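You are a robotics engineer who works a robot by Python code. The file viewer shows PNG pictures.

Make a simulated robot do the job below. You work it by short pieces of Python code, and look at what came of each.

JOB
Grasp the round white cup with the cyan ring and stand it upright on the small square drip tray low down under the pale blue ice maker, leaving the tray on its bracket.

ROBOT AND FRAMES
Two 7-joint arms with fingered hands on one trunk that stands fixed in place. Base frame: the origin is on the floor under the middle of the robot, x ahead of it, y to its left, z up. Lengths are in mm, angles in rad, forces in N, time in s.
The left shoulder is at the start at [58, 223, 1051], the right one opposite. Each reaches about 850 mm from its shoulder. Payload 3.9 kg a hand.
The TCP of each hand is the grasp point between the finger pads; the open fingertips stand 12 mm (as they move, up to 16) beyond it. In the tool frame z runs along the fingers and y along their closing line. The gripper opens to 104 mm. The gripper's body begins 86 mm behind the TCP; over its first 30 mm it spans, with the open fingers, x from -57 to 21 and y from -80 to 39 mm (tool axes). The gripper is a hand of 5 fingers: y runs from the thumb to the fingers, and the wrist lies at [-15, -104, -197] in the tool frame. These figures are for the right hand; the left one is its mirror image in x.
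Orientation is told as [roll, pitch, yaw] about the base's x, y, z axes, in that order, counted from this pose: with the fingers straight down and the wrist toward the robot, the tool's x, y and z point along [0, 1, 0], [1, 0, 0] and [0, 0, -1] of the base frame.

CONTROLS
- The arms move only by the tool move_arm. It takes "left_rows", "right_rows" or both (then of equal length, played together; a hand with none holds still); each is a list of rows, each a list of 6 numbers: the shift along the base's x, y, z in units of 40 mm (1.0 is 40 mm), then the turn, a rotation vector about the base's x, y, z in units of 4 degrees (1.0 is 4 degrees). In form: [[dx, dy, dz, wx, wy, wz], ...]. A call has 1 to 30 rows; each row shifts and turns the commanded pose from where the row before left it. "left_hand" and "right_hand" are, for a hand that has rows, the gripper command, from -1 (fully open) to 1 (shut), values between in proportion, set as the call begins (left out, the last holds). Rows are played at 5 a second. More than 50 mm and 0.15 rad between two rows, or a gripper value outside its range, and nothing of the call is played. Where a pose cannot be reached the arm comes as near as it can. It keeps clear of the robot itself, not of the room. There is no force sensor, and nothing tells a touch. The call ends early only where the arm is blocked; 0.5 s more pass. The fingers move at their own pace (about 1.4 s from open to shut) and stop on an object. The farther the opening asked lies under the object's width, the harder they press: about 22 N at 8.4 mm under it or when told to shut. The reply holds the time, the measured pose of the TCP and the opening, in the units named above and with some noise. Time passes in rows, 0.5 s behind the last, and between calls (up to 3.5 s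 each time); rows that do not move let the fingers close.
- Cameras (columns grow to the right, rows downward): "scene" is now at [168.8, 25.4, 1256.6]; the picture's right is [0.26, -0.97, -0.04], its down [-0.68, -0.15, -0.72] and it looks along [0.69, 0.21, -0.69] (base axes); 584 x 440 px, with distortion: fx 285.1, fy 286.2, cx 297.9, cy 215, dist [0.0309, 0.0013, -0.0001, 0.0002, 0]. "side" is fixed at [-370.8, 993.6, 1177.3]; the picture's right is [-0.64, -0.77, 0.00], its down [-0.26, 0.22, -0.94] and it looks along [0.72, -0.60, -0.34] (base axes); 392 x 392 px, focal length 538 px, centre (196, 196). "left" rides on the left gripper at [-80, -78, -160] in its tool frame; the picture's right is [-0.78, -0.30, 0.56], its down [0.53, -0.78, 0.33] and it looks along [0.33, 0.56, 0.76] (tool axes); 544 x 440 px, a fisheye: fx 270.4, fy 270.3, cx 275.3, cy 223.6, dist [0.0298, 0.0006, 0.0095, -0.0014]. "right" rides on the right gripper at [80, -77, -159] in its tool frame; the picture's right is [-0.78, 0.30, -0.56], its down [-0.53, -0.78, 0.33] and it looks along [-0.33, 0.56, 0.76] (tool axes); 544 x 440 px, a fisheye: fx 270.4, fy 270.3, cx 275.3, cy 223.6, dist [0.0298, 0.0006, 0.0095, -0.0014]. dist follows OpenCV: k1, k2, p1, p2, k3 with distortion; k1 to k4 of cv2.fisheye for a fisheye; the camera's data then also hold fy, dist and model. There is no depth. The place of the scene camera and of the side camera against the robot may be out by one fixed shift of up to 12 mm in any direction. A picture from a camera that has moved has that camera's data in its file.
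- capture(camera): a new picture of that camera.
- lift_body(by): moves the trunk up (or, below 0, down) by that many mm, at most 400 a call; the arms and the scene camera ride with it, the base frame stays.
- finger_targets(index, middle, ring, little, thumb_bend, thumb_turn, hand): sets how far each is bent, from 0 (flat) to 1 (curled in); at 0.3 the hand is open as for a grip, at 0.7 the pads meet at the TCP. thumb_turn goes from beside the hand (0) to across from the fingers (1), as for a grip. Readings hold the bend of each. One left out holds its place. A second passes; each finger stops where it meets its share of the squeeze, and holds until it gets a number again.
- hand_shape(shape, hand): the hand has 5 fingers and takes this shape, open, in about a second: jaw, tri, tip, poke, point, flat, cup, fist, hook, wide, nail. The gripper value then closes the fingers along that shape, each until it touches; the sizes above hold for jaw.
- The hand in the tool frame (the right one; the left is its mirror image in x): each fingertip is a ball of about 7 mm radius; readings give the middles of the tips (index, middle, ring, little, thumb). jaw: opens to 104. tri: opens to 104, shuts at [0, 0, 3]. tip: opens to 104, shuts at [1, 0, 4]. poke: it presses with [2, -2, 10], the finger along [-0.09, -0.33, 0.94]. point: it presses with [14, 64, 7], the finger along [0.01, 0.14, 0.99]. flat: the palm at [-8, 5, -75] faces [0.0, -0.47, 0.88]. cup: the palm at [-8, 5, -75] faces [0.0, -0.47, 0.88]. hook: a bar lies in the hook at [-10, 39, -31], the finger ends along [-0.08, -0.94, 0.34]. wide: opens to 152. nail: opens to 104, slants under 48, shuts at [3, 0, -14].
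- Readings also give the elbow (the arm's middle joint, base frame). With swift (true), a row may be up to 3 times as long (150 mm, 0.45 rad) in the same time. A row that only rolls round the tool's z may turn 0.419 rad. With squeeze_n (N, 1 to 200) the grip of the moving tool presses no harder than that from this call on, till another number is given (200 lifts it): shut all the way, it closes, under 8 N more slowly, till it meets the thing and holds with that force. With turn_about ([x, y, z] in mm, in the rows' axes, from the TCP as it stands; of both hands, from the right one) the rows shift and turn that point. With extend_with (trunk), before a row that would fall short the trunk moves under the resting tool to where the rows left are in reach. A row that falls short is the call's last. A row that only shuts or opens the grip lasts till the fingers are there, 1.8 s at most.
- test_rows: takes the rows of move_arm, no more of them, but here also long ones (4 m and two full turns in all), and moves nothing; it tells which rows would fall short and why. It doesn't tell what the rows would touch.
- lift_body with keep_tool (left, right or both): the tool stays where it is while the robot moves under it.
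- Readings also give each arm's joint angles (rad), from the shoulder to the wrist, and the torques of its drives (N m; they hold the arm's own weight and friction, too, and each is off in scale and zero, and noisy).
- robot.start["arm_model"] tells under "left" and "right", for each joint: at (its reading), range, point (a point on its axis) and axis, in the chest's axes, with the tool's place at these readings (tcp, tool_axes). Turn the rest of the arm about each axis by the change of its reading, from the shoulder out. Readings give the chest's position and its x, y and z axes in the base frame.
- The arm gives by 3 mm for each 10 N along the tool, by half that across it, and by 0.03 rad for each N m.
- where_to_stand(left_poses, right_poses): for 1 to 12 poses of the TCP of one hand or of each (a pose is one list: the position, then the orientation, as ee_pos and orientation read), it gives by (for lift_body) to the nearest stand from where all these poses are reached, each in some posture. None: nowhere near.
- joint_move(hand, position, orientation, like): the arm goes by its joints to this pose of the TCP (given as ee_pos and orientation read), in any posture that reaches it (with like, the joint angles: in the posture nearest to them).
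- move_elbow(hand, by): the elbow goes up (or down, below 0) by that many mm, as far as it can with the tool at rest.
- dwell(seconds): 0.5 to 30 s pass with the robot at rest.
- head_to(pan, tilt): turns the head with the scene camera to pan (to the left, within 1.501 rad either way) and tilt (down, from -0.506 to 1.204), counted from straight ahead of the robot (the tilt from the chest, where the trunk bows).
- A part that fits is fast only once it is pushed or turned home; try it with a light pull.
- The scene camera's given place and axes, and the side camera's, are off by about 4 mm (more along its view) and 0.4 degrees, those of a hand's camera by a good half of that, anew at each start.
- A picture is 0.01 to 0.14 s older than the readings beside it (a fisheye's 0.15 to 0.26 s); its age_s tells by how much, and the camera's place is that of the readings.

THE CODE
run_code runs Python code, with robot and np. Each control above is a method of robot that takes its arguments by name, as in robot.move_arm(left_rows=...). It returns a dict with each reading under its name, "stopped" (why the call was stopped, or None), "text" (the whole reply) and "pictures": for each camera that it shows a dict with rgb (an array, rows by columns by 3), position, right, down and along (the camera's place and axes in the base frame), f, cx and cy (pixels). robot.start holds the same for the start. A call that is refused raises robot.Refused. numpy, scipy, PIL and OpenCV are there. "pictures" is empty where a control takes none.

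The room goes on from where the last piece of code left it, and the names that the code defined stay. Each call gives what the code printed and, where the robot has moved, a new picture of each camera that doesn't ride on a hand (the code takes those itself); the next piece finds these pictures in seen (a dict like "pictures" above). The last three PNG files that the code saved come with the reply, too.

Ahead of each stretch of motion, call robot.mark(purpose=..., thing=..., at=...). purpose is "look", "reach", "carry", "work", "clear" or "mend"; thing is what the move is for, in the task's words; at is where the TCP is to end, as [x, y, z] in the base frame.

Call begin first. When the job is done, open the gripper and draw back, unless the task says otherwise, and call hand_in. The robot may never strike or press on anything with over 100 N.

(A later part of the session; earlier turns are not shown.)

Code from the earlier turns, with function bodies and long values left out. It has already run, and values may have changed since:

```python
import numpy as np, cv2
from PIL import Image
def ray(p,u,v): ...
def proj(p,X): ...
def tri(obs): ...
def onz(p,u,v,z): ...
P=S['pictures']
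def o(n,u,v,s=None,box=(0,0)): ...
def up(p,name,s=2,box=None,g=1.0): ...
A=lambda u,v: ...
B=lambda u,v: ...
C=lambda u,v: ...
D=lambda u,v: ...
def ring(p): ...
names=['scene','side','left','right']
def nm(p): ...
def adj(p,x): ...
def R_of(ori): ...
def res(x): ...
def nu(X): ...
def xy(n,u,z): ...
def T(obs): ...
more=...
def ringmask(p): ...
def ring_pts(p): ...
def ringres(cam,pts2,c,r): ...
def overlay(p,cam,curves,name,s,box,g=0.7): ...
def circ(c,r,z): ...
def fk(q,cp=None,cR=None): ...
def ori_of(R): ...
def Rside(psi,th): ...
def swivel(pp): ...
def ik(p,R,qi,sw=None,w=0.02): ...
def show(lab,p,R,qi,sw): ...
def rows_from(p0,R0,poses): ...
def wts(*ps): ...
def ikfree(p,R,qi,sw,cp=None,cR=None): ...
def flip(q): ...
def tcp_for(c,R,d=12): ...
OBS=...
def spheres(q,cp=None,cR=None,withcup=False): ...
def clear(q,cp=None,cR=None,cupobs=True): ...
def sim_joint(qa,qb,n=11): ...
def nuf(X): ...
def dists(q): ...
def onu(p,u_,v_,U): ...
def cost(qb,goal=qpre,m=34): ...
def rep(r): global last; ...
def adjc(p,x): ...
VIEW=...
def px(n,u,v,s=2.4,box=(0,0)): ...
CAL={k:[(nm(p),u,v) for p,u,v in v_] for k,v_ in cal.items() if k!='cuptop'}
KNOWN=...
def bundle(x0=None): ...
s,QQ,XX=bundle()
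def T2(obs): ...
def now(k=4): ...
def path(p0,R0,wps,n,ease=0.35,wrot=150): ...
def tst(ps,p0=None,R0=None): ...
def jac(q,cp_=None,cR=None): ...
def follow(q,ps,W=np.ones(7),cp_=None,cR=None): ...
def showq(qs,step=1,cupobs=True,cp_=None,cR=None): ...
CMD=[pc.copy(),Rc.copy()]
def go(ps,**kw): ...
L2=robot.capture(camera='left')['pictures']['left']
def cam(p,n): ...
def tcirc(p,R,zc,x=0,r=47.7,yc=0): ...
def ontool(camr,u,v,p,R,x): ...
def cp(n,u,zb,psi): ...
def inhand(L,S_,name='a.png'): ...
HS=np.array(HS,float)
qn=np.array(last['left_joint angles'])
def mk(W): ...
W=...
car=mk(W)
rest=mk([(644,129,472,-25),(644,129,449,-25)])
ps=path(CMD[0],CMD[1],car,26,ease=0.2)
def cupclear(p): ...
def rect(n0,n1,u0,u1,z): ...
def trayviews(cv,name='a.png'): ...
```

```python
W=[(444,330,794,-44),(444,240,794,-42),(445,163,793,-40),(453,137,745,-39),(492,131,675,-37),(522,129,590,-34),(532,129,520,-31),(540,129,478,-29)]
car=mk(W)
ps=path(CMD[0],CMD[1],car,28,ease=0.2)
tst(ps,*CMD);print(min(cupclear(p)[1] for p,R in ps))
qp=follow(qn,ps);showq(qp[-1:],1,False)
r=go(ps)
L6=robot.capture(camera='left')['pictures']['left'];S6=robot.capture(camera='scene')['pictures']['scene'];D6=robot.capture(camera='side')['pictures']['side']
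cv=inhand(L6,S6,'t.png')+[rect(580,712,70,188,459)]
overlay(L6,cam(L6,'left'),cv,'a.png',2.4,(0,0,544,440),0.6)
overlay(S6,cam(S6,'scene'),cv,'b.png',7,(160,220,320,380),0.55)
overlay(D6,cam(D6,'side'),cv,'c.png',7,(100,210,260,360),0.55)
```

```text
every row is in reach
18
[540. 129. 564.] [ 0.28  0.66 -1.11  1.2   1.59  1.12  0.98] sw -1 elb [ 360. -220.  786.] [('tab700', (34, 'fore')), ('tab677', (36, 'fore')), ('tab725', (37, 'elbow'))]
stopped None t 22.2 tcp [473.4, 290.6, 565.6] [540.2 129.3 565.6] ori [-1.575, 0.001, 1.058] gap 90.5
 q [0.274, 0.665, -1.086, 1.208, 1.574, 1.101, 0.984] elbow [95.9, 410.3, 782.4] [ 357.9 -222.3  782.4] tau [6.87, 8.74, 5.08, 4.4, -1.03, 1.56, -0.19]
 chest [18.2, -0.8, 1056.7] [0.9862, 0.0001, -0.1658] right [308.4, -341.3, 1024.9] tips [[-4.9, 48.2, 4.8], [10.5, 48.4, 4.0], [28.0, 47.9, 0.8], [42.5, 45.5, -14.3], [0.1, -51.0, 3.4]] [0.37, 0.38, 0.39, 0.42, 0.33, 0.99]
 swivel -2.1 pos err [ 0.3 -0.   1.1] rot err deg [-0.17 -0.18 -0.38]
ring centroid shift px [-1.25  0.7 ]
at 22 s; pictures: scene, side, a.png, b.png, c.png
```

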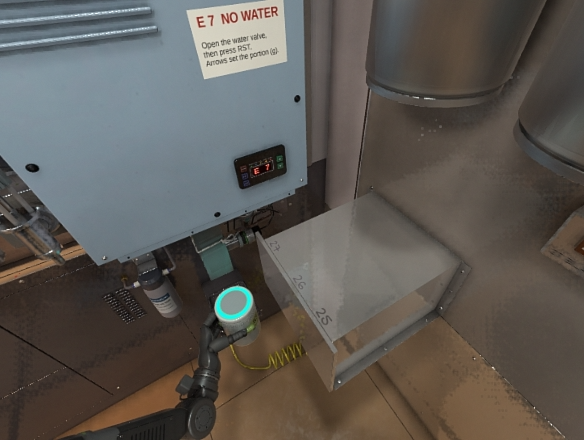

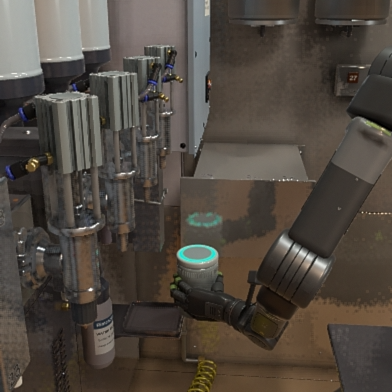

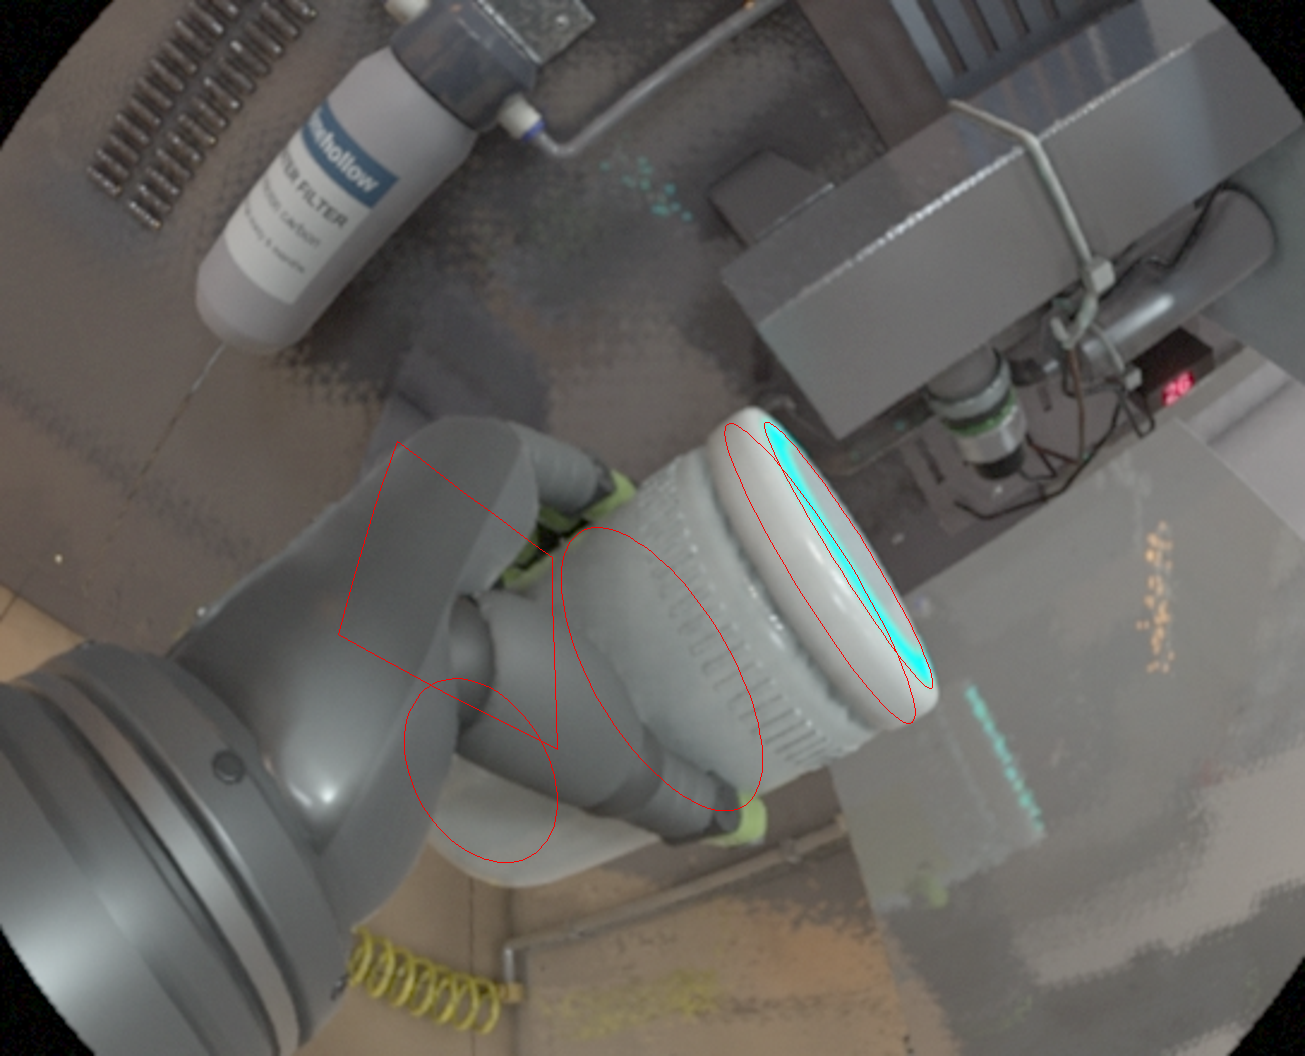

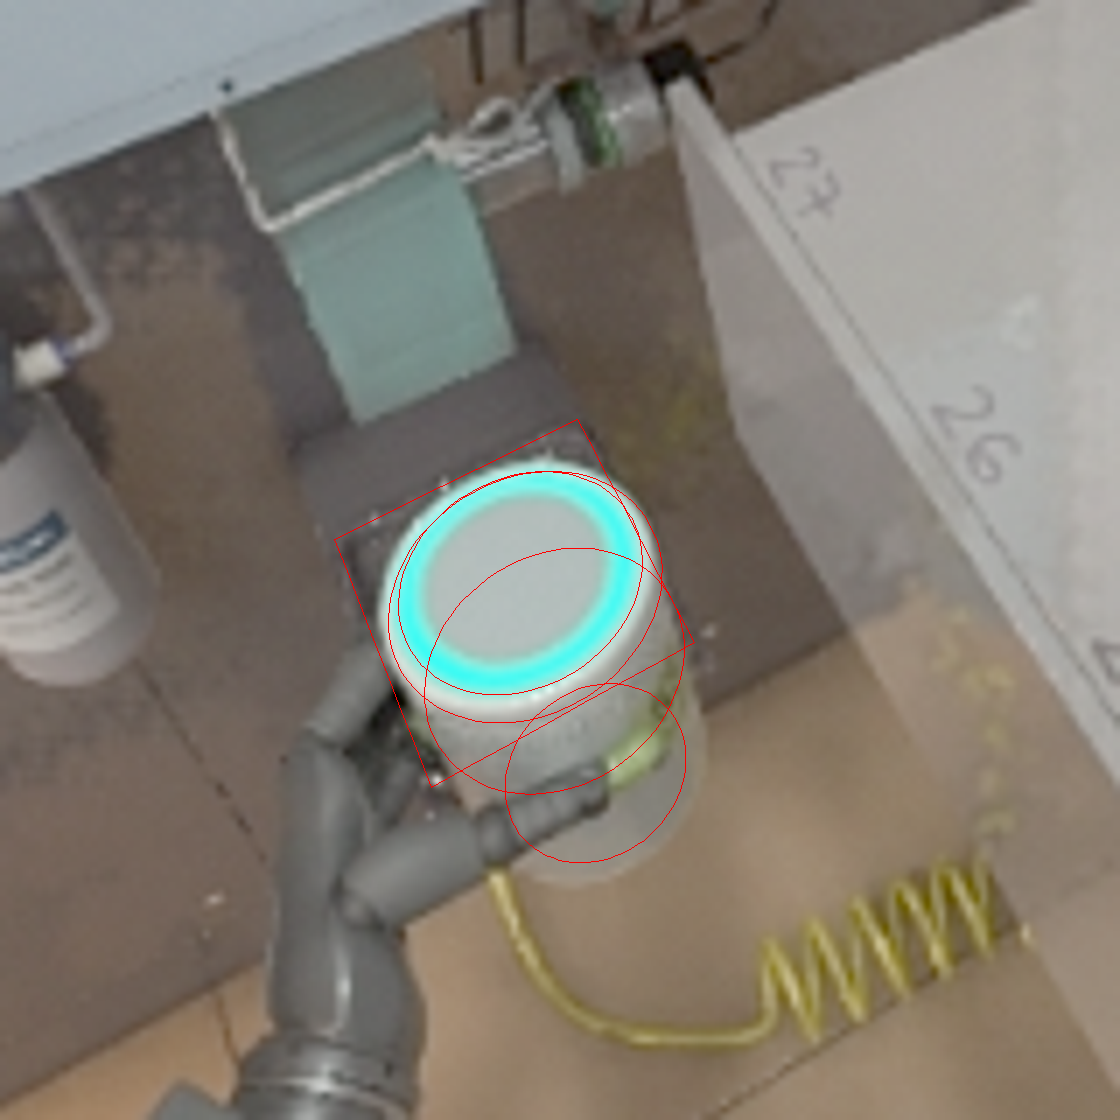

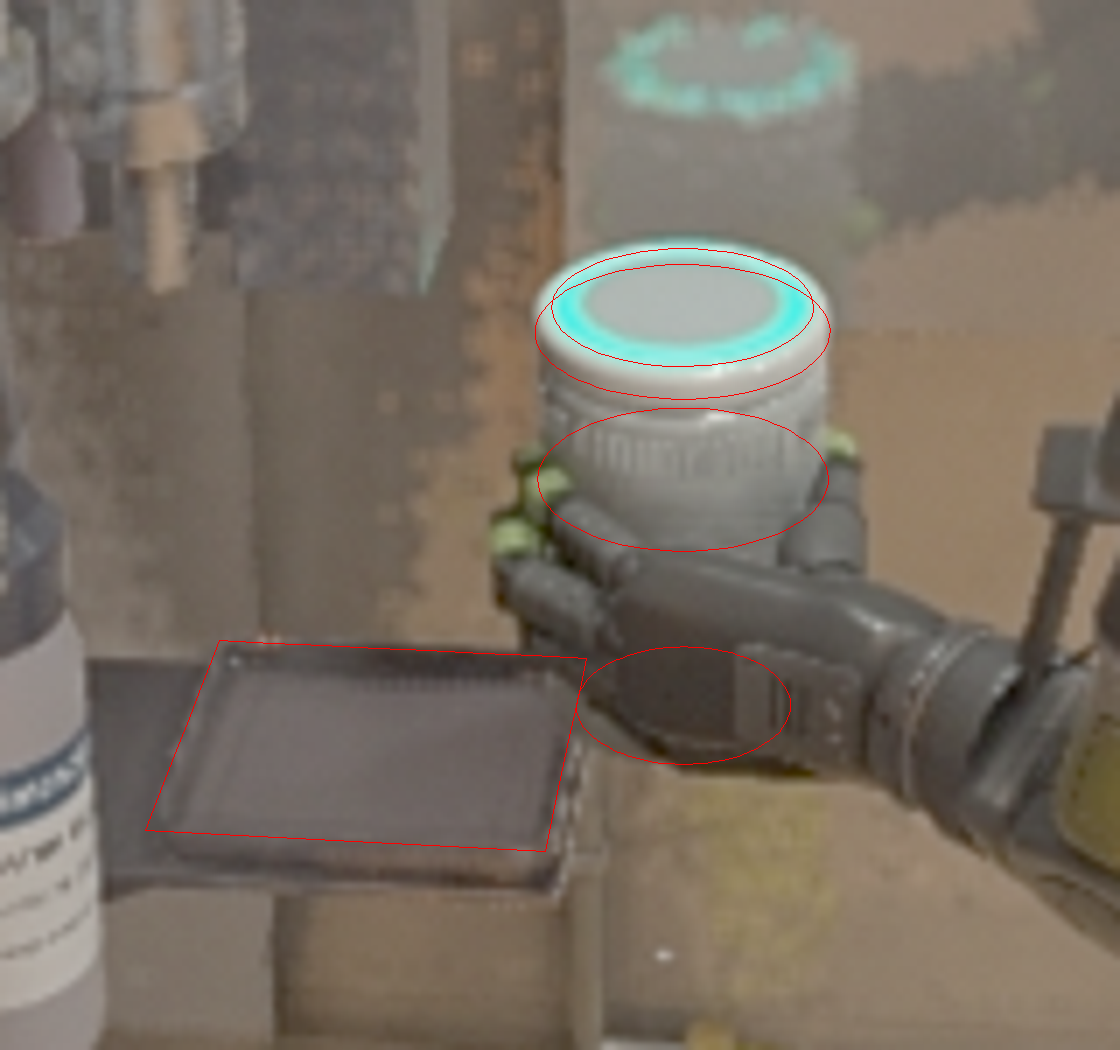

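```python
CAL.pop('paper',None)
VIEW['L6']=('left',L6);VIEW['S6']=('scene',S6);VIEW['L2']=('left',L2)
CAL['chute fl']=[px('S6',358,425,7,(160,220)),px('side',425,294,7,(100,210)),px('L6',758,325),CAL['chute fl'][2]]
CAL['chute fr']=[px('S6',517,353,7,(160,220)),px('L6',838,438),CAL['chute fr'][2]]
CAL['chute bl']=[px('side',238,286,7,(100,210)),px('L6',721,273)]
CAL['plate top far']+=[px('L6',1178,420),px('L2',232,365)]
CAL['s3'].append(px('L2',674,326));CAL['h1'].append(px('L2',572,322));CAL['h2'].append(px('L2',353,144));CAL['screw'].append(px('L2',1022,79))
CAL['brk fl']=[px('scene',192,604,9,(200,270)),px('side',1219-648,499,9,(116,282)),px('left',442,1210-648,9,(312,225))]
pn=np.array(last['left_ee_pos']);Rn=R_of(last['left_orientation'])
# cup top in the hand, from the hand camera
rp=ring_pts(L6)
top=pn+Rn@np.array([-62,-1,0])
def rc(p_):
    r_=ring_pts(p_);e=cv2.fitEllipse(r_.astype(np.float32));return e[0]
KNOWN=KNOWN[:4]+[(top,('S6',*rc(S6)))]
m=ringmask(D6).copy();Dm=dict(D6);a=np.array(D6['rgb']).copy();a[:236]=0;Dm['rgb']=a
KNOWN.append((top,('side',*rc(Dm))))
print(KNOWN[-2:])
s,QQ,XX=bundle()
print('cost',s.cost,'cup',nu(s.x[24:27]))
for i,n in enumerate(names): print(n,s.x[6*i:6*i+3].round(1),np.degrees(s.x[6*i+3:6*i+6]).round(2))
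for k in XX: print(k,nu(XX[k]))
for k in more: 
    if k.startswith('tray'): print(k,*T2(more[k])[1:])
print('top by cams',nu(tri([(QQ['S6'],*rc(S6)),(QQ['side'],*rc(Dm))])[0]),nu(top))
offs={n:s.x[6*i:6*i+6] for i,n in enumerate(names)}
trayviews([rect(580,712,70,188,459),rect(588,704,78,180,450)],'a.png')
```

```text
[(array([472.71269825, 289.91051698, 627.6004212 ]), ('S6', 233.18724060058594, 302.73052978515625)), (array([472.71269825, 289.91051698, 627.6004212 ]), ('side', 196.8063201904297, 253.21884155273438))]
cost 50.24757918393943 cup [466.5 441.6 921.8]
scene [ 2.1 -0.2 -0.1] [ 0.09  0.24 -0.03]
side [0.8 8.5 2. ] [-0.03 -0.08  0.01]
left [0.3 0.4 1.8] [-0.05  0.02 -0.15]
right [ 2.2  1.1 -4.2] [-0.11  0.04 -0.06]
plate top far [589.3 232.5 773.7]
plate top near [276.1 231.7 771.6]
plate bot near [275.8 232.7 571.7]
plate bot far [589.7 230.5 569. ]
shelf back near [289.3 555.6 773.3]
screw [ 529.   322.7 1080.4]
screw2 [529.1 153.2 918.9]
icebr [529.5 337.8 909.1]
chute fl [620.2 100.5 640.9]
chute fr [620.5 161.2 640.1]
brk fl [574.6  64.4 445.1]
s3 [528.4 324.6 924.3]
h1 [529.4 296.2 900.7]
h2 [529.3 204.3 901.2]
b27 [160.  513.2 971.6]
chute bl [679.4 101.4 640.2]
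tray fl [579.   72.3 455.2] [2.7, 1.4, 3.8]
tray fr [576.6 186.6 457.4] [1.9, 3.4, 2.8]
tray br [708.9 187.3 456. ] [3.1, 0.9, 2.8]
tray bl [709.2  74.2 455.3] [1.8, 2.0, 1.4]
top by cams [539.9 127.5 626.9] [539.3 129.3 627.6]
at 22 s; pictures: t.png, a.png
```

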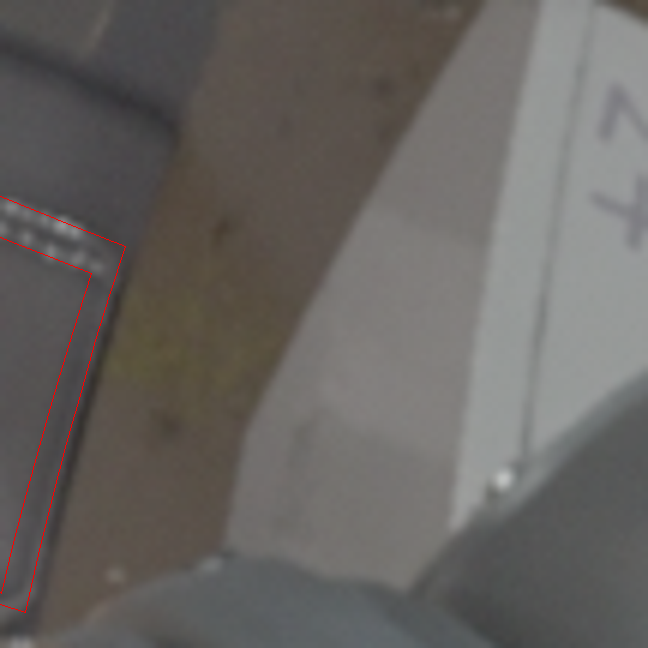

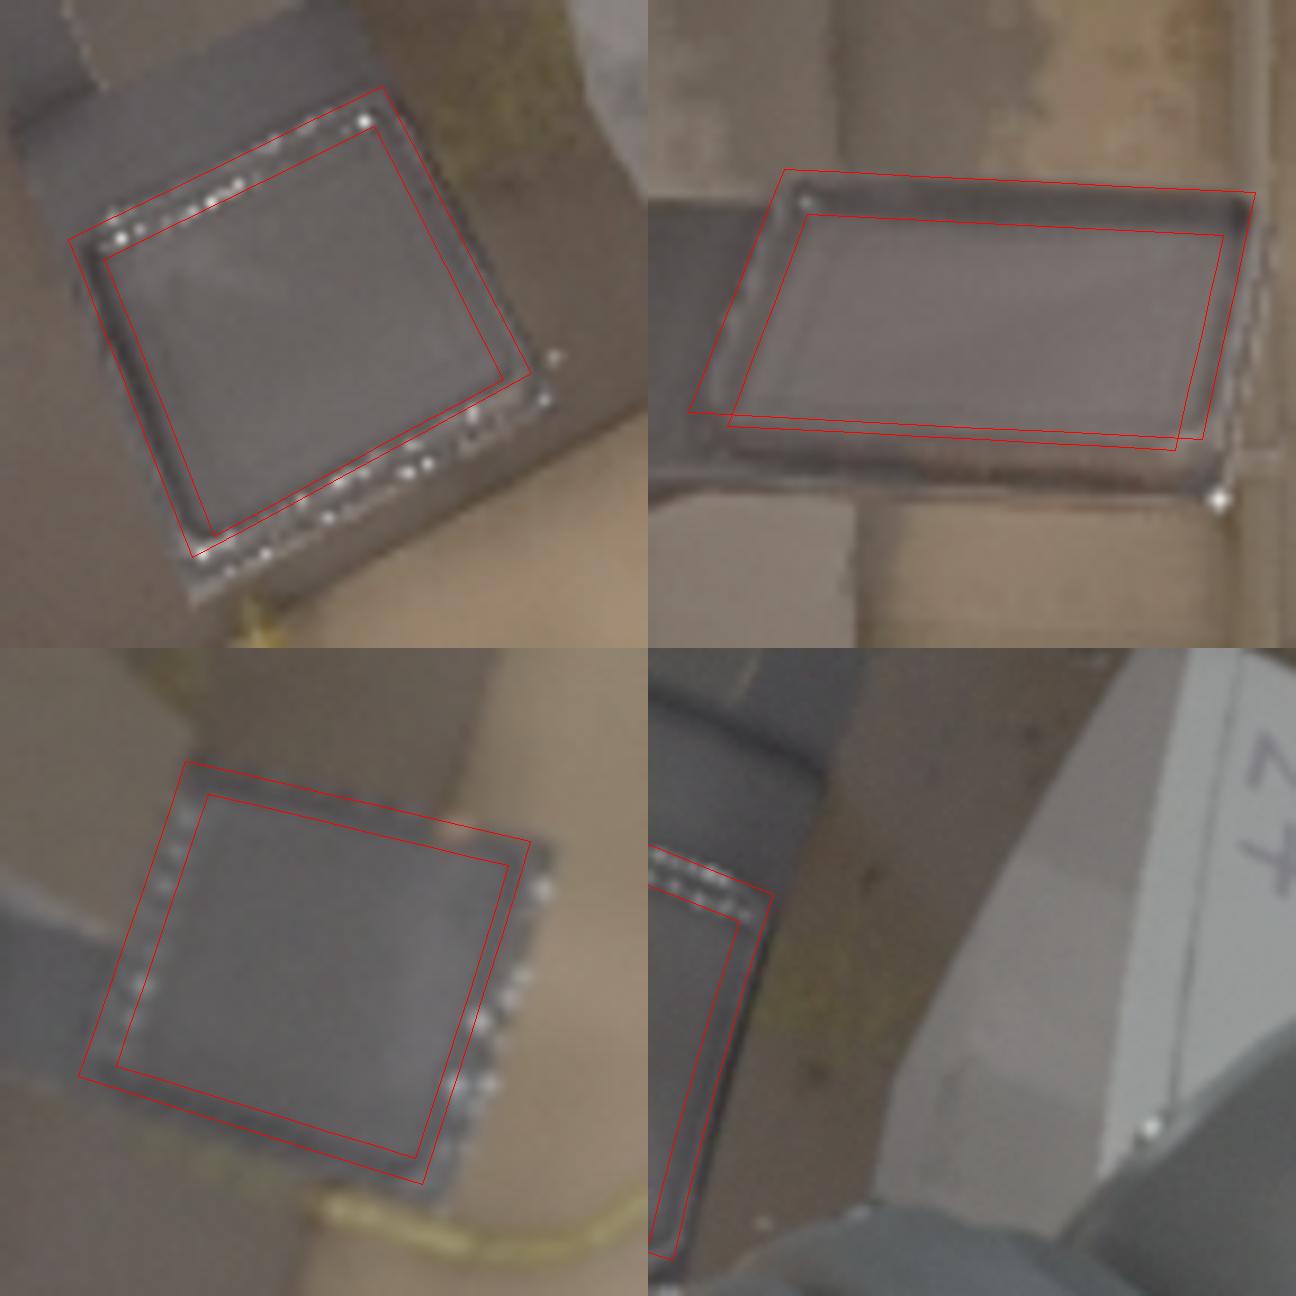

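```python
def tp(n,u,z,psi): return (xy(n,u,z),Rside(psi,0))
pa=path(CMD[0],CMD[1],[tp(590,130,559,-26),tp(636,130.5,557,-23.5),tp(644,130.5,550,-23)],9,ease=0.3)
pa+=[tp(644.3,130.5,z,-23) for z in(545,541,538,535.5)]
tst(pa,*CMD);print([nu(p).tolist() for p,R in pa]);showq(follow(np.array(last['left_joint angles']),pa)[2::5],1,False)
robot.mark(purpose='carry',thing='white cup with the cyan ring onto the drip tray',at=[float(v) for v in pa[-1][0]])
r=go(pa)
def look3():
    L=robot.capture(camera='left')['pictures']['left'];S_=robot.capture(camera='scene')['pictures']['scene'];D_=robot.capture(camera='side')['pictures']['side']
    cv=inhand(L,S_,'t.png')+[rect(578,710,72,188,456.5)]
    overlay(L,cam(L,'left'),cv,'a.png',2.4,(0,0,544,440),0.6)
    overlay(S_,cam(S_,'scene'),cv[-1:],'b.png',8,(165,230,295,360),0.55)
    overlay(D_,cam(D_,'side'),cv[-1:],'c.png',8,(95,230,225,360),0.55)
    return L,S_,D_
L7,S7,D7=look3()
```

```text
every row is in reach
[[544.8, 129.1, 563.8], [554.6, 129.3, 562.5], [569.4, 129.6, 560.7], [585.2, 129.9, 559.3], [601.4, 130.2, 558.5], [618.0, 130.4, 558.1], [632.4, 130.5, 557.4], [640.5, 130.5, 554.1], [644.0, 130.5, 550.0], [644.3, 130.5, 545.0], [644.3, 130.5, 541.0], [644.3, 130.5, 538.0], [644.3, 130.5, 535.5]]
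[569. 130. 561.] [ 0.32  0.64 -1.07  1.12  1.59  1.08  1.02] sw -3 elb [ 363. -209.  783.] [('tab677', (42, 'fore')), ('tab700', (44, 'fore')), ('tab725', (44, 'elbow'))]
[640. 130. 554.] [ 0.44  0.57 -1.07  0.86  1.58  1.01  1.16] sw -3 elb [ 376. -170.  781.] [('tray', (40, 'hand')), ('filter', (51, 'hand')), ('shelf', (64, 'hand'))]
[644. 130. 536.] [ 0.48  0.5  -1.1   0.68  1.53  1.02  1.26] sw -2 elb [ 370. -144.  773.] [('tray', (22, 'hand')), ('filter', (48, 'hand')), ('shelf', (70, 'hand'))]
stopped None t 25.7 tcp [547.5, 364.4, 535.3] [644.8 129.5 535.3] ori [-1.573, 0.002, 1.162] gap 90.5
 q [0.482, 0.508, -1.096, 0.696, 1.522, 1.019, 1.269] elbow [157.1, 369.3, 772.0] [ 372.2 -150.   772. ] tau [9.84, 8.53, 4.15, 2.32, -0.65, 1.73, -0.15]
 chest [17.8, -0.5, 1056.2] [0.9859, 0.0001, -0.1673] right [308.8, -341.3, 1024.7] tips [[-4.9, 48.2, 4.8], [10.5, 48.4, 4.0], [28.0, 48.7, 1.2], [43.4, 46.7, -14.0], [0.5, -51.6, 4.0]] [0.37, 0.38, 0.38, 0.42, 0.33, 0.99]
 swivel -1.9 pos err [-0.4  1.1 -0.2] rot err deg [-0.16 -0.07 -0.42]
ring centroid shift px [-0.85  1.56]
at 26 s; pictures: scene, side, a.png, b.png, c.png
```

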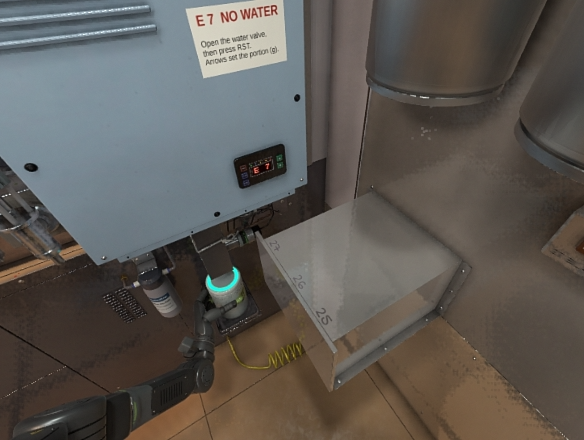

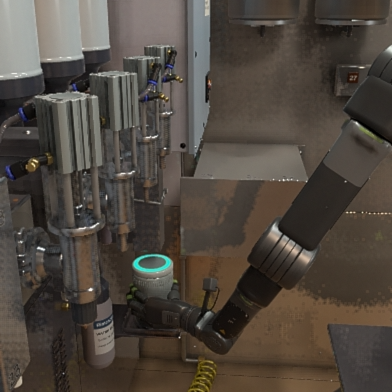

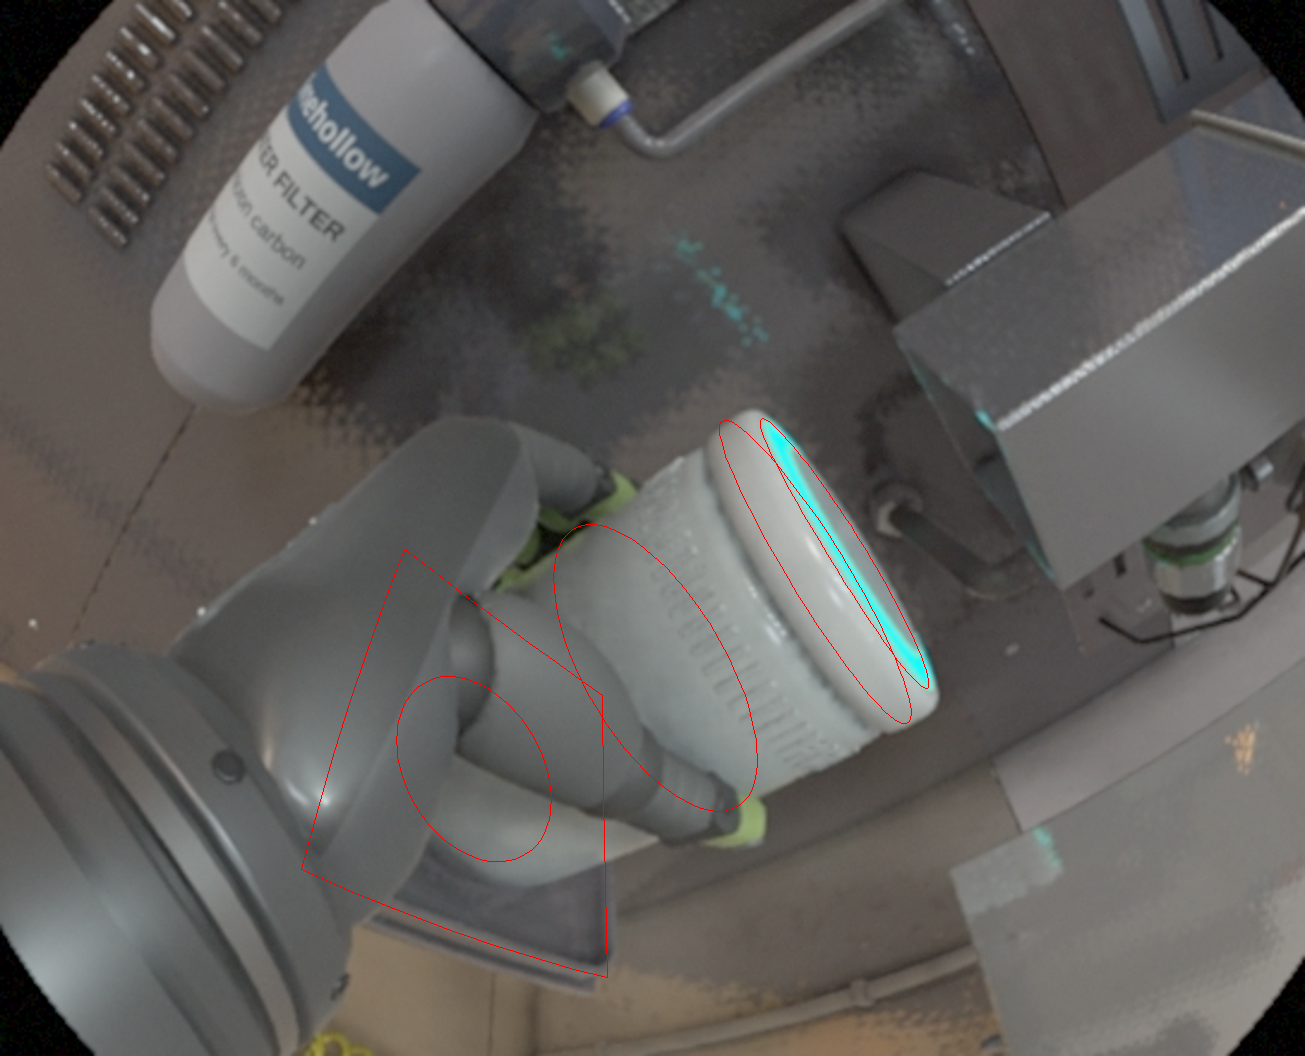

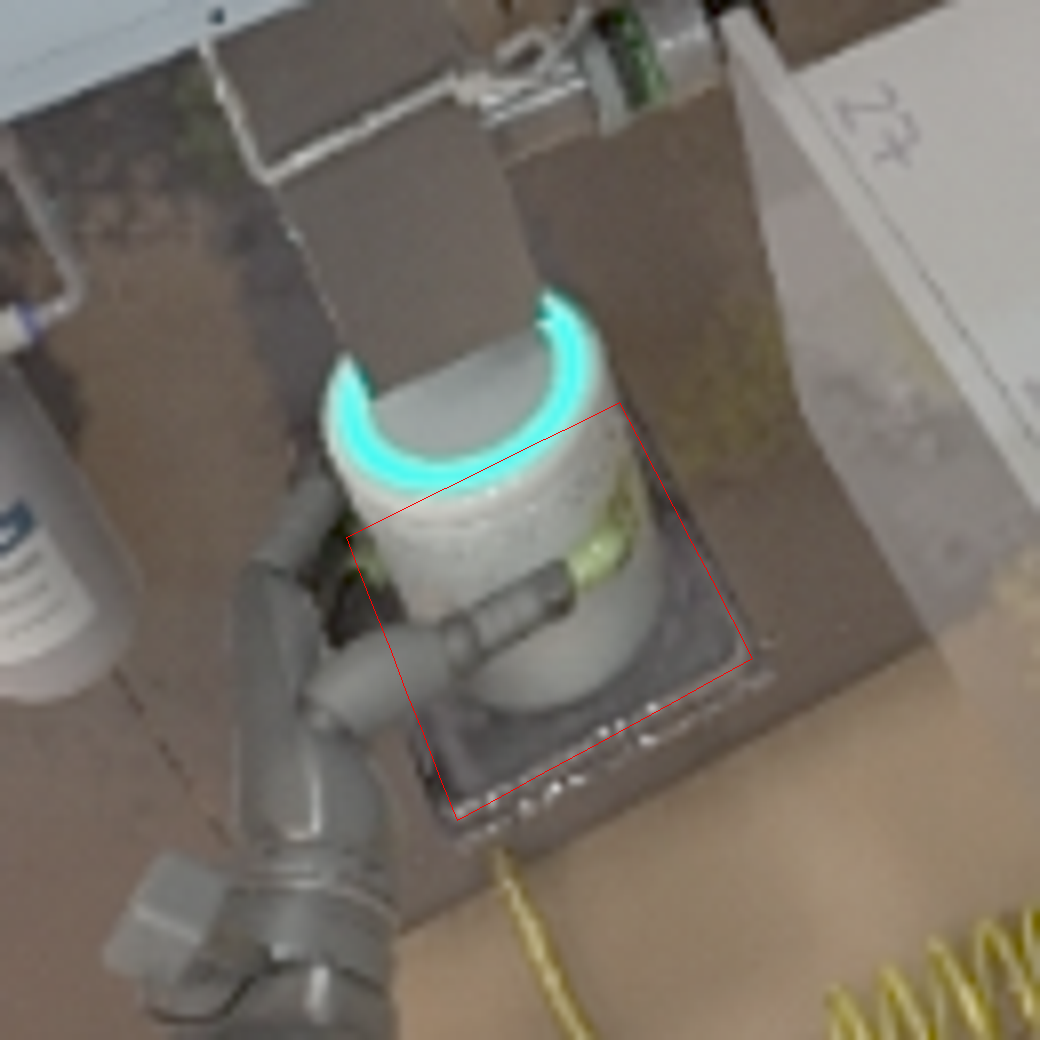

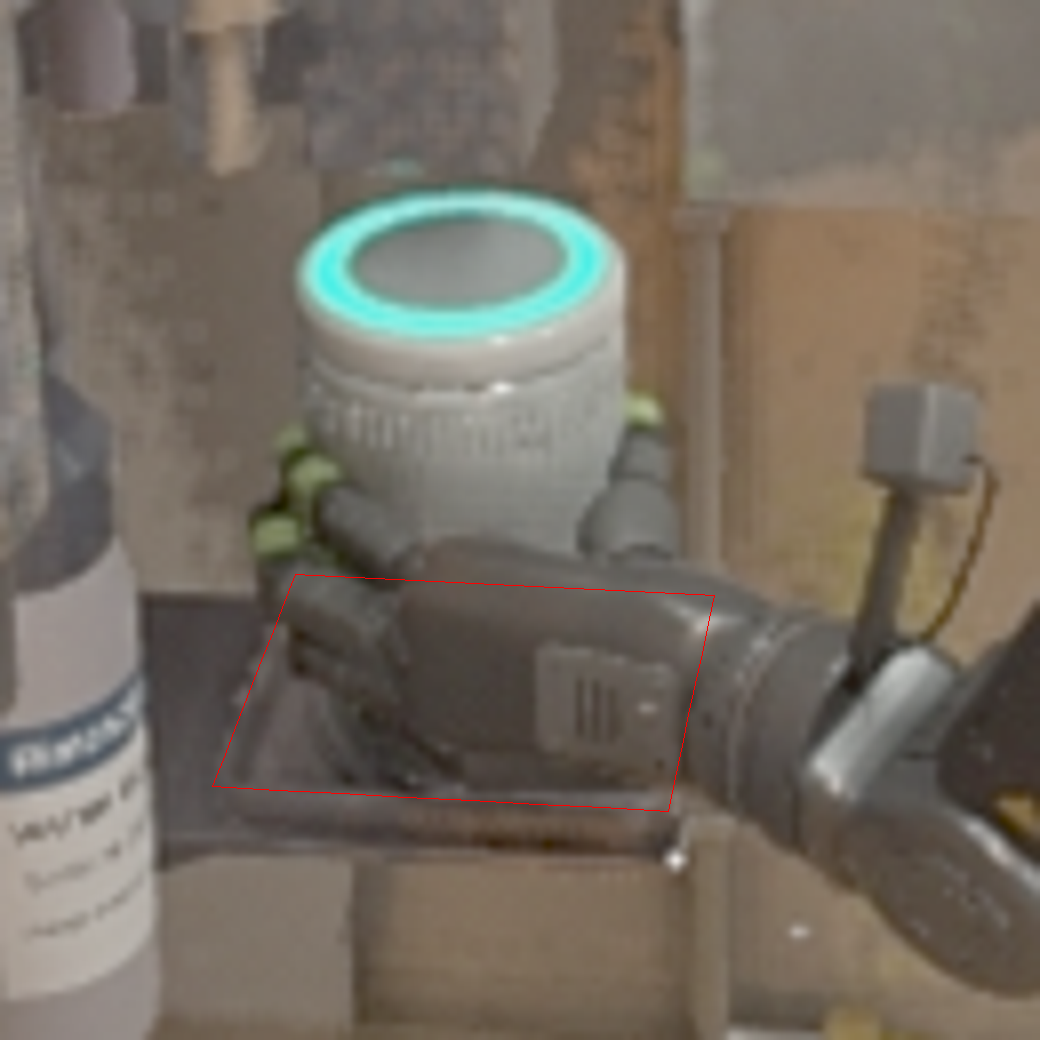

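```python
def loadtau(q):
    p,R,pp,J=jac(np.array(q));return J[2]   # N m per N of weight at the TCP
def handtau(q):
    p,R,pp,J=jac(np.array(q));c=R@np.array([15,-50,-120])/1000
    Jc=J[:3]+np.cross(J[3:].T,c).T;return Jc[2]
for lab,q,t in(('empty a',[0.677,0.634,-1.059,2.124,2.445,1.052,-0.216],[-1.18,-0.3,-0.25]),('empty b',[0.84,0.396,-1.045,1.696,2.461,0.88,-0.182],[-1.2,-0.24,-0.25]),('held a',[0.799,0.511,-1.044,1.927,2.52,0.991,-0.244],[-1.75,-0.52,-0.07]),('held b',[0.274,0.665,-1.086,1.208,1.574,1.101,0.984],[-1.03,1.56,-0.19]),('now',last['left_joint angles'],last['left_joint torques'][4:])):
    print(lab,t,loadtau(q)[4:].round(3),handtau(q)[4:].round(3))
up(L7,'a.png',8,(140,320,290,430),0.55)
```

```text
empty a [-1.18, -0.3, -0.25] [-0.169 -0.048  0.035] [-0.079 -0.021  0.003]
empty b [-1.2, -0.24, -0.25] [-0.145 -0.04   0.035] [-0.07  -0.017  0.003]
held a [-1.75, -0.52, -0.07] [-0.16  -0.054  0.035] [-0.075 -0.023  0.003]
held b [-1.03, 1.56, -0.19] [-0.093  0.183  0.035] [-0.046  0.078  0.003]
now [-0.65, 1.73, -0.15] [-0.038  0.21   0.035] [-0.023  0.09   0.003]
at 26 s; pictures: a.png
```

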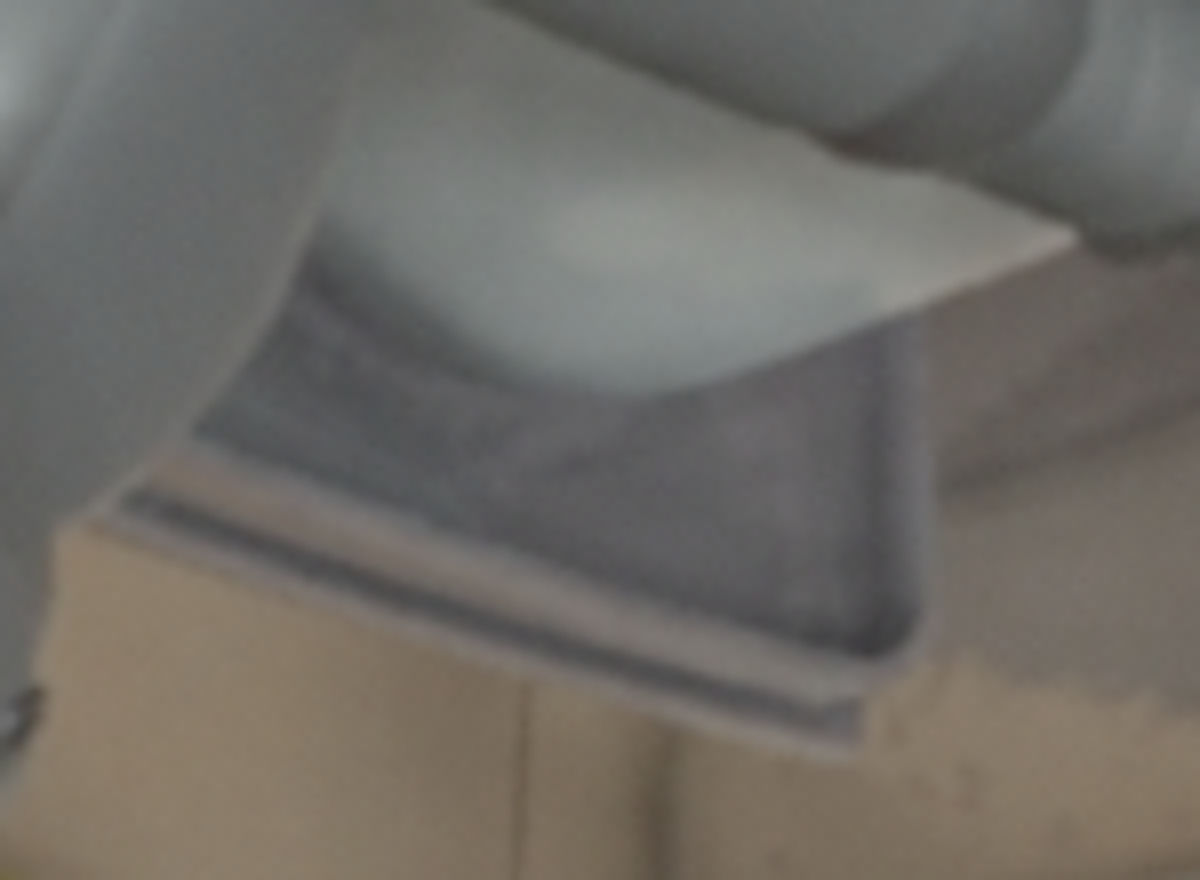

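```python
r=go([tp(644.3,130.5,z,-23) for z in(534,532.5)])
L8=robot.capture(camera='left')['pictures']['left'];print((ring_pts(L8).mean(0)-ring_pts(L7).mean(0)).round(2))
up(L8,'a.png',8,(140,320,290,430),0.55)
```

```text
stopped None t 26.4 tcp [548.0, 364.0, 534.1] [644.9 130.1 534.1] ori [-1.577, -0.003, 1.163] gap 90.4
 q [0.487, 0.494, -1.1, 0.667, 1.511, 1.025, 1.286] elbow [157.5, 365.2, 773.9] [ 369.6 -146.9  773.9] tau [7.55, 6.35, 2.69, 1.24, -0.39, 0.32, -0.27]
 chest [17.6, -1.1, 1056.1] [0.9861, 0.0002, -0.1663] right [308.1, -341.7, 1024.8] tips [[-5.6, 47.6, 4.6], [10.5, 48.4, 4.0], [27.1, 49.0, 0.8], [43.4, 46.7, -14.0], [0.1, -50.9, 4.2]] [0.37, 0.38, 0.38, 0.42, 0.34, 0.98]
 swivel -2.0 pos err [0.1 0.7 1.6] rot err deg [ 0.02 -0.39 -0.37]
[0.72 0.13]
at 26 s; pictures: scene, side, a.png
```

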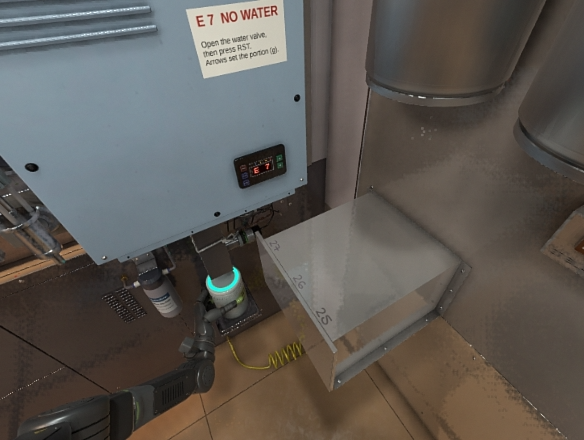

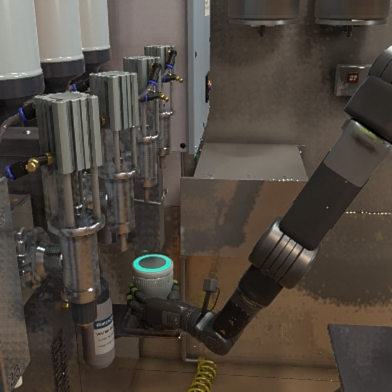

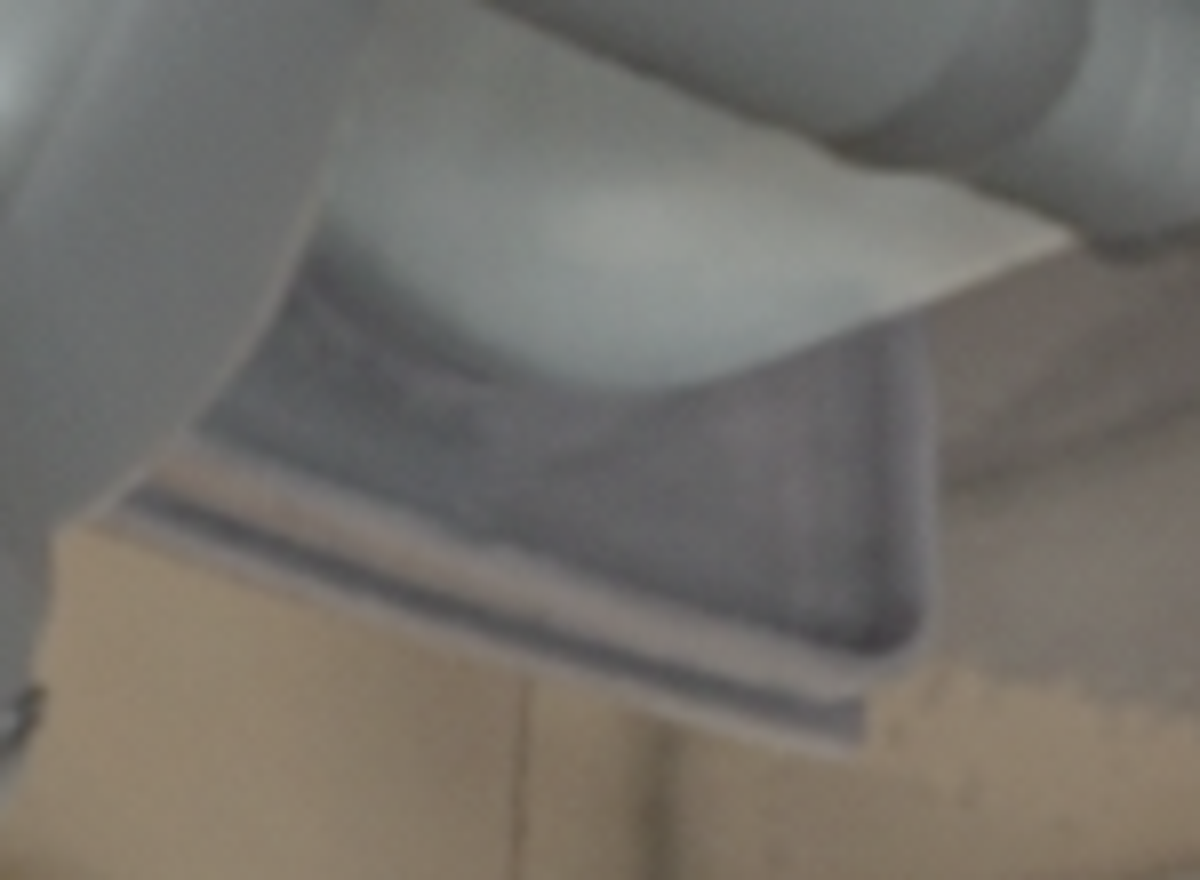

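```python
HS=[]
for x,y,z in[(-6,75,-7),(11,75,-7),(28,75,-9),(43,70,-30)]: HS+=[(x,y,z,9),(x,y-9,z-32,11),(x,y-36,z-65,14)]
HS+=[(0,-75,-7,9),(0,-66,-27,10),(0,-47,-55,13),(0,-32,-73,18),(15,-20,-115,34),(15,10,-95,26),(15,-62,-142,40),(15,-104,-197,55),(-80,-78,-160,28),(-50,-78,-160,25)]
HS=np.array(HS,float)
cup=xy(643.5,130,0)[:2]
def clear2(q):
    C_,r,lab=spheres(q);d=np.hypot(np.maximum(0,np.linalg.norm(C_[:,:2]-cup,axis=1)-48),np.maximum(0,C_[:,2]-598))-r;return round(d.min())
out=[tp(630,95,537,-23),tp(605,76,545,-23),tp(555,85,575,-25),tp(505,115,640,-28)]
ps=path(CMD[0],CMD[1],out,14,ease=0.3);tst(ps,*CMD)
qp=follow(np.array(last['left_joint angles']),ps);showq(qp,1,False);print([clear2(q) for q in qp])
```

```text
every row is in reach
[643. 125. 533.] [ 0.48  0.5  -1.1   0.67  1.52  1.03  1.28] sw -1 elb [ 368. -146.  772.] [('tray', (22, 'hand')), ('filter', (33, 'hand')), ('back', (61, 'hand'))]
[641. 115. 534.] [ 0.45  0.52 -1.09  0.71  1.52  1.04  1.27] sw 0 elb [ 369. -156.  774.] [('tray', (23, 'hand')), ('filter', (25, 'hand')), ('back', (63, 'hand'))]
[636. 103. 535.] [ 0.42  0.56 -1.09  0.77  1.53  1.05  1.26] sw 2 elb [ 368. -172.  776.] [('filter', (20, 'hand')), ('tray', (27, 'hand')), ('tab677', (60, 'fore'))]
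[624.  90. 538.] [ 0.37  0.6  -1.07  0.85  1.55  1.07  1.22] sw 5 elb [ 367. -190.  780.] [('filter', (22, 'hand')), ('tray', (36, 'hand')), ('tab677', (51, 'fore'))]
[608.  77. 544.] [ 0.31  0.65 -1.06  0.96  1.57  1.1   1.17] sw 7 elb [ 364. -212.  785.] [('filter', (29, 'hand')), ('tab700', (41, 'fore')), ('tab677', (43, 'fore'))]
[592.  74. 552.] [ 0.27  0.68 -1.05  1.07  1.59  1.12  1.11] sw 8 elb [ 362. -227.  789.] [('tab700', (33, 'fore')), ('tab725', (36, 'elbow')), ('filter', (40, 'hand'))]
[572.  78. 563.] [ 0.23  0.71 -1.04  1.17  1.61  1.13  1.04] sw 7 elb [ 360. -240.  794.] [('tab700', (27, 'fore')), ('tab677', (32, 'fore')), ('tab725', (33, 'elbow'))]
[555.  85. 575.] [ 0.2   0.74 -1.04  1.27  1.62  1.14  0.97] sw 6 elb [ 359. -249.  798.] [('tab700', (25, 'fore')), ('tab677', (27, 'fore')), ('tab725', (31, 'fore'))]
[542.  91. 588.] [ 0.18  0.76 -1.03  1.36  1.64  1.15  0.91] sw 4 elb [ 359. -257.  803.] [('tab677', (25, 'fore')), ('tab700', (26, 'fore')), ('tab725', (27, 'fore'))]
[529.  98. 602.] [ 0.16  0.78 -1.03  1.45  1.66  1.16  0.85] sw 2 elb [ 360. -264.  807.] [('tab677', (25, 'fore')), ('tab725', (26, 'fore')), ('tab750', (28, 'elbow'))]
[519. 104. 616.] [ 0.15  0.8  -1.02  1.53  1.68  1.16  0.79] sw 0 elb [ 361. -270.  811.] [('tab725', (26, 'fore')), ('tab677', (27, 'fore')), ('tab700', (28, 'fore'))]
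[512. 109. 627.] [ 0.14  0.81 -1.02  1.59  1.69  1.16  0.75] sw -1 elb [ 362. -273.  814.] [('tab725', (27, 'fore')), ('chute', (29, 'hand')), ('tab700', (29, 'fore'))]
[507. 113. 635.] [ 0.14  0.82 -1.02  1.63  1.7   1.16  0.72] sw -3 elb [ 363. -275.  816.] [('tab725', (29, 'fore')), ('tab700', (30, 'fore')), ('tab750', (30, 'elbow'))]
[505. 115. 640.] [ 0.14  0.83 -1.02  1.65  1.71  1.16  0.7 ] sw -3 elb [ 364. -276.  818.] [('tab725', (30, 'fore')), ('tab700', (31, 'fore')), ('tab750', (31, 'elbow'))]
[14, 17, 23, 32, 35, 35, 28, 23, 21, 21, 23, 25, 27, 29]
at 26 s; pictures: scene, side
```

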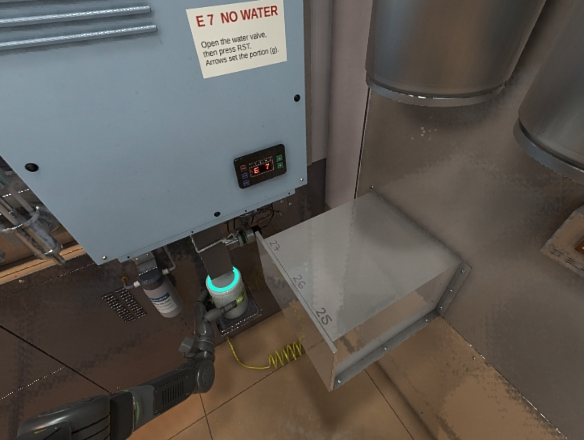

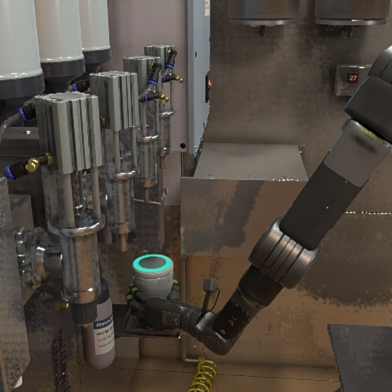

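```python
out=[tp(630,95,537,-23),tp(605,77,546,-23),tp(555,78,585,-25),tp(485,100,700,-28)]
robot.mark(purpose='clear',thing='white cup with the cyan ring',at=[float(v) for v in out[-1][0]])
r=go([(CMD[0],CMD[1])],left_hand=-0.8)
L9=robot.capture(camera='left')['pictures']['left'];S9=robot.capture(camera='scene')['pictures']['scene']
cv=[circ(cup,42.2,597),circ(cup,47.7,534)]
overlay(L9,cam(L9,'left'),cv,'a.png',2.4,(0,0,544,440),0.6);overlay(S9,cam(S9,'scene'),cv[:1],'b.png',8,(165,230,295,360),0.55)
ps=path(CMD[0],CMD[1],out,15,ease=0.3)
qp=follow(np.array(last['left_joint angles']),ps);print([clear(q,cupobs=False)[0] for q in qp]);print([clear2(q) for q in qp])
```

```text
stopped None t 28.0 tcp [547.4, 363.3, 532.4] [644.  130.2 532.4] ori [-1.574, 0.004, 1.161] gap 136.9
 q [0.487, 0.492, -1.101, 0.665, 1.511, 1.023, 1.288] elbow [159.8, 361.3, 770.5] [ 368.5 -142.5  770.5] tau [8.98, 7.6, 3.3, 1.82, -0.53, 1.17, -0.27]
 chest [19.2, -0.1, 1056.7] [0.986, 0.0001, -0.167] right [308.5, -341.5, 1024.8] tips [[-6.2, 74.7, -8.5], [10.9, 74.9, -6.8], [27.4, 76.4, -9.6], [44.2, 72.4, -31.3], [-0.6, -76.4, -7.6]] [0.2, 0.21, 0.19, 0.08, 0.0, 1.0]
 swivel -2.0 pos err [-0.5 -0.  -0.1] rot err deg [-0.28 -0.08 -0.48]
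[('tray', (22, 'hand')), ('tray', (23, 'hand')), ('filter', (20, 'hand')), ('filter', (23, 'hand')), ('filter', (34, 'hand')), ('tab700', (30, 'fore')), ('tab700', (29, 'fore')), ('tab725', (27, 'fore')), ('tab700', (26, 'fore')), ('tab700', (26, 'fore')), ('tab677', (29, 'fore')), ('tab677', (34, 'fore')), ('tab677', (39, 'fore')), ('tab775', (41, 'elbow')), ('tab775', (42, 'elbow'))]
[14, 18, 25, 32, 35, 33, 30, 30, 33, 39, 49, 62, 73, 81, 86]
at 28 s; pictures: scene, side, a.png, b.png
```

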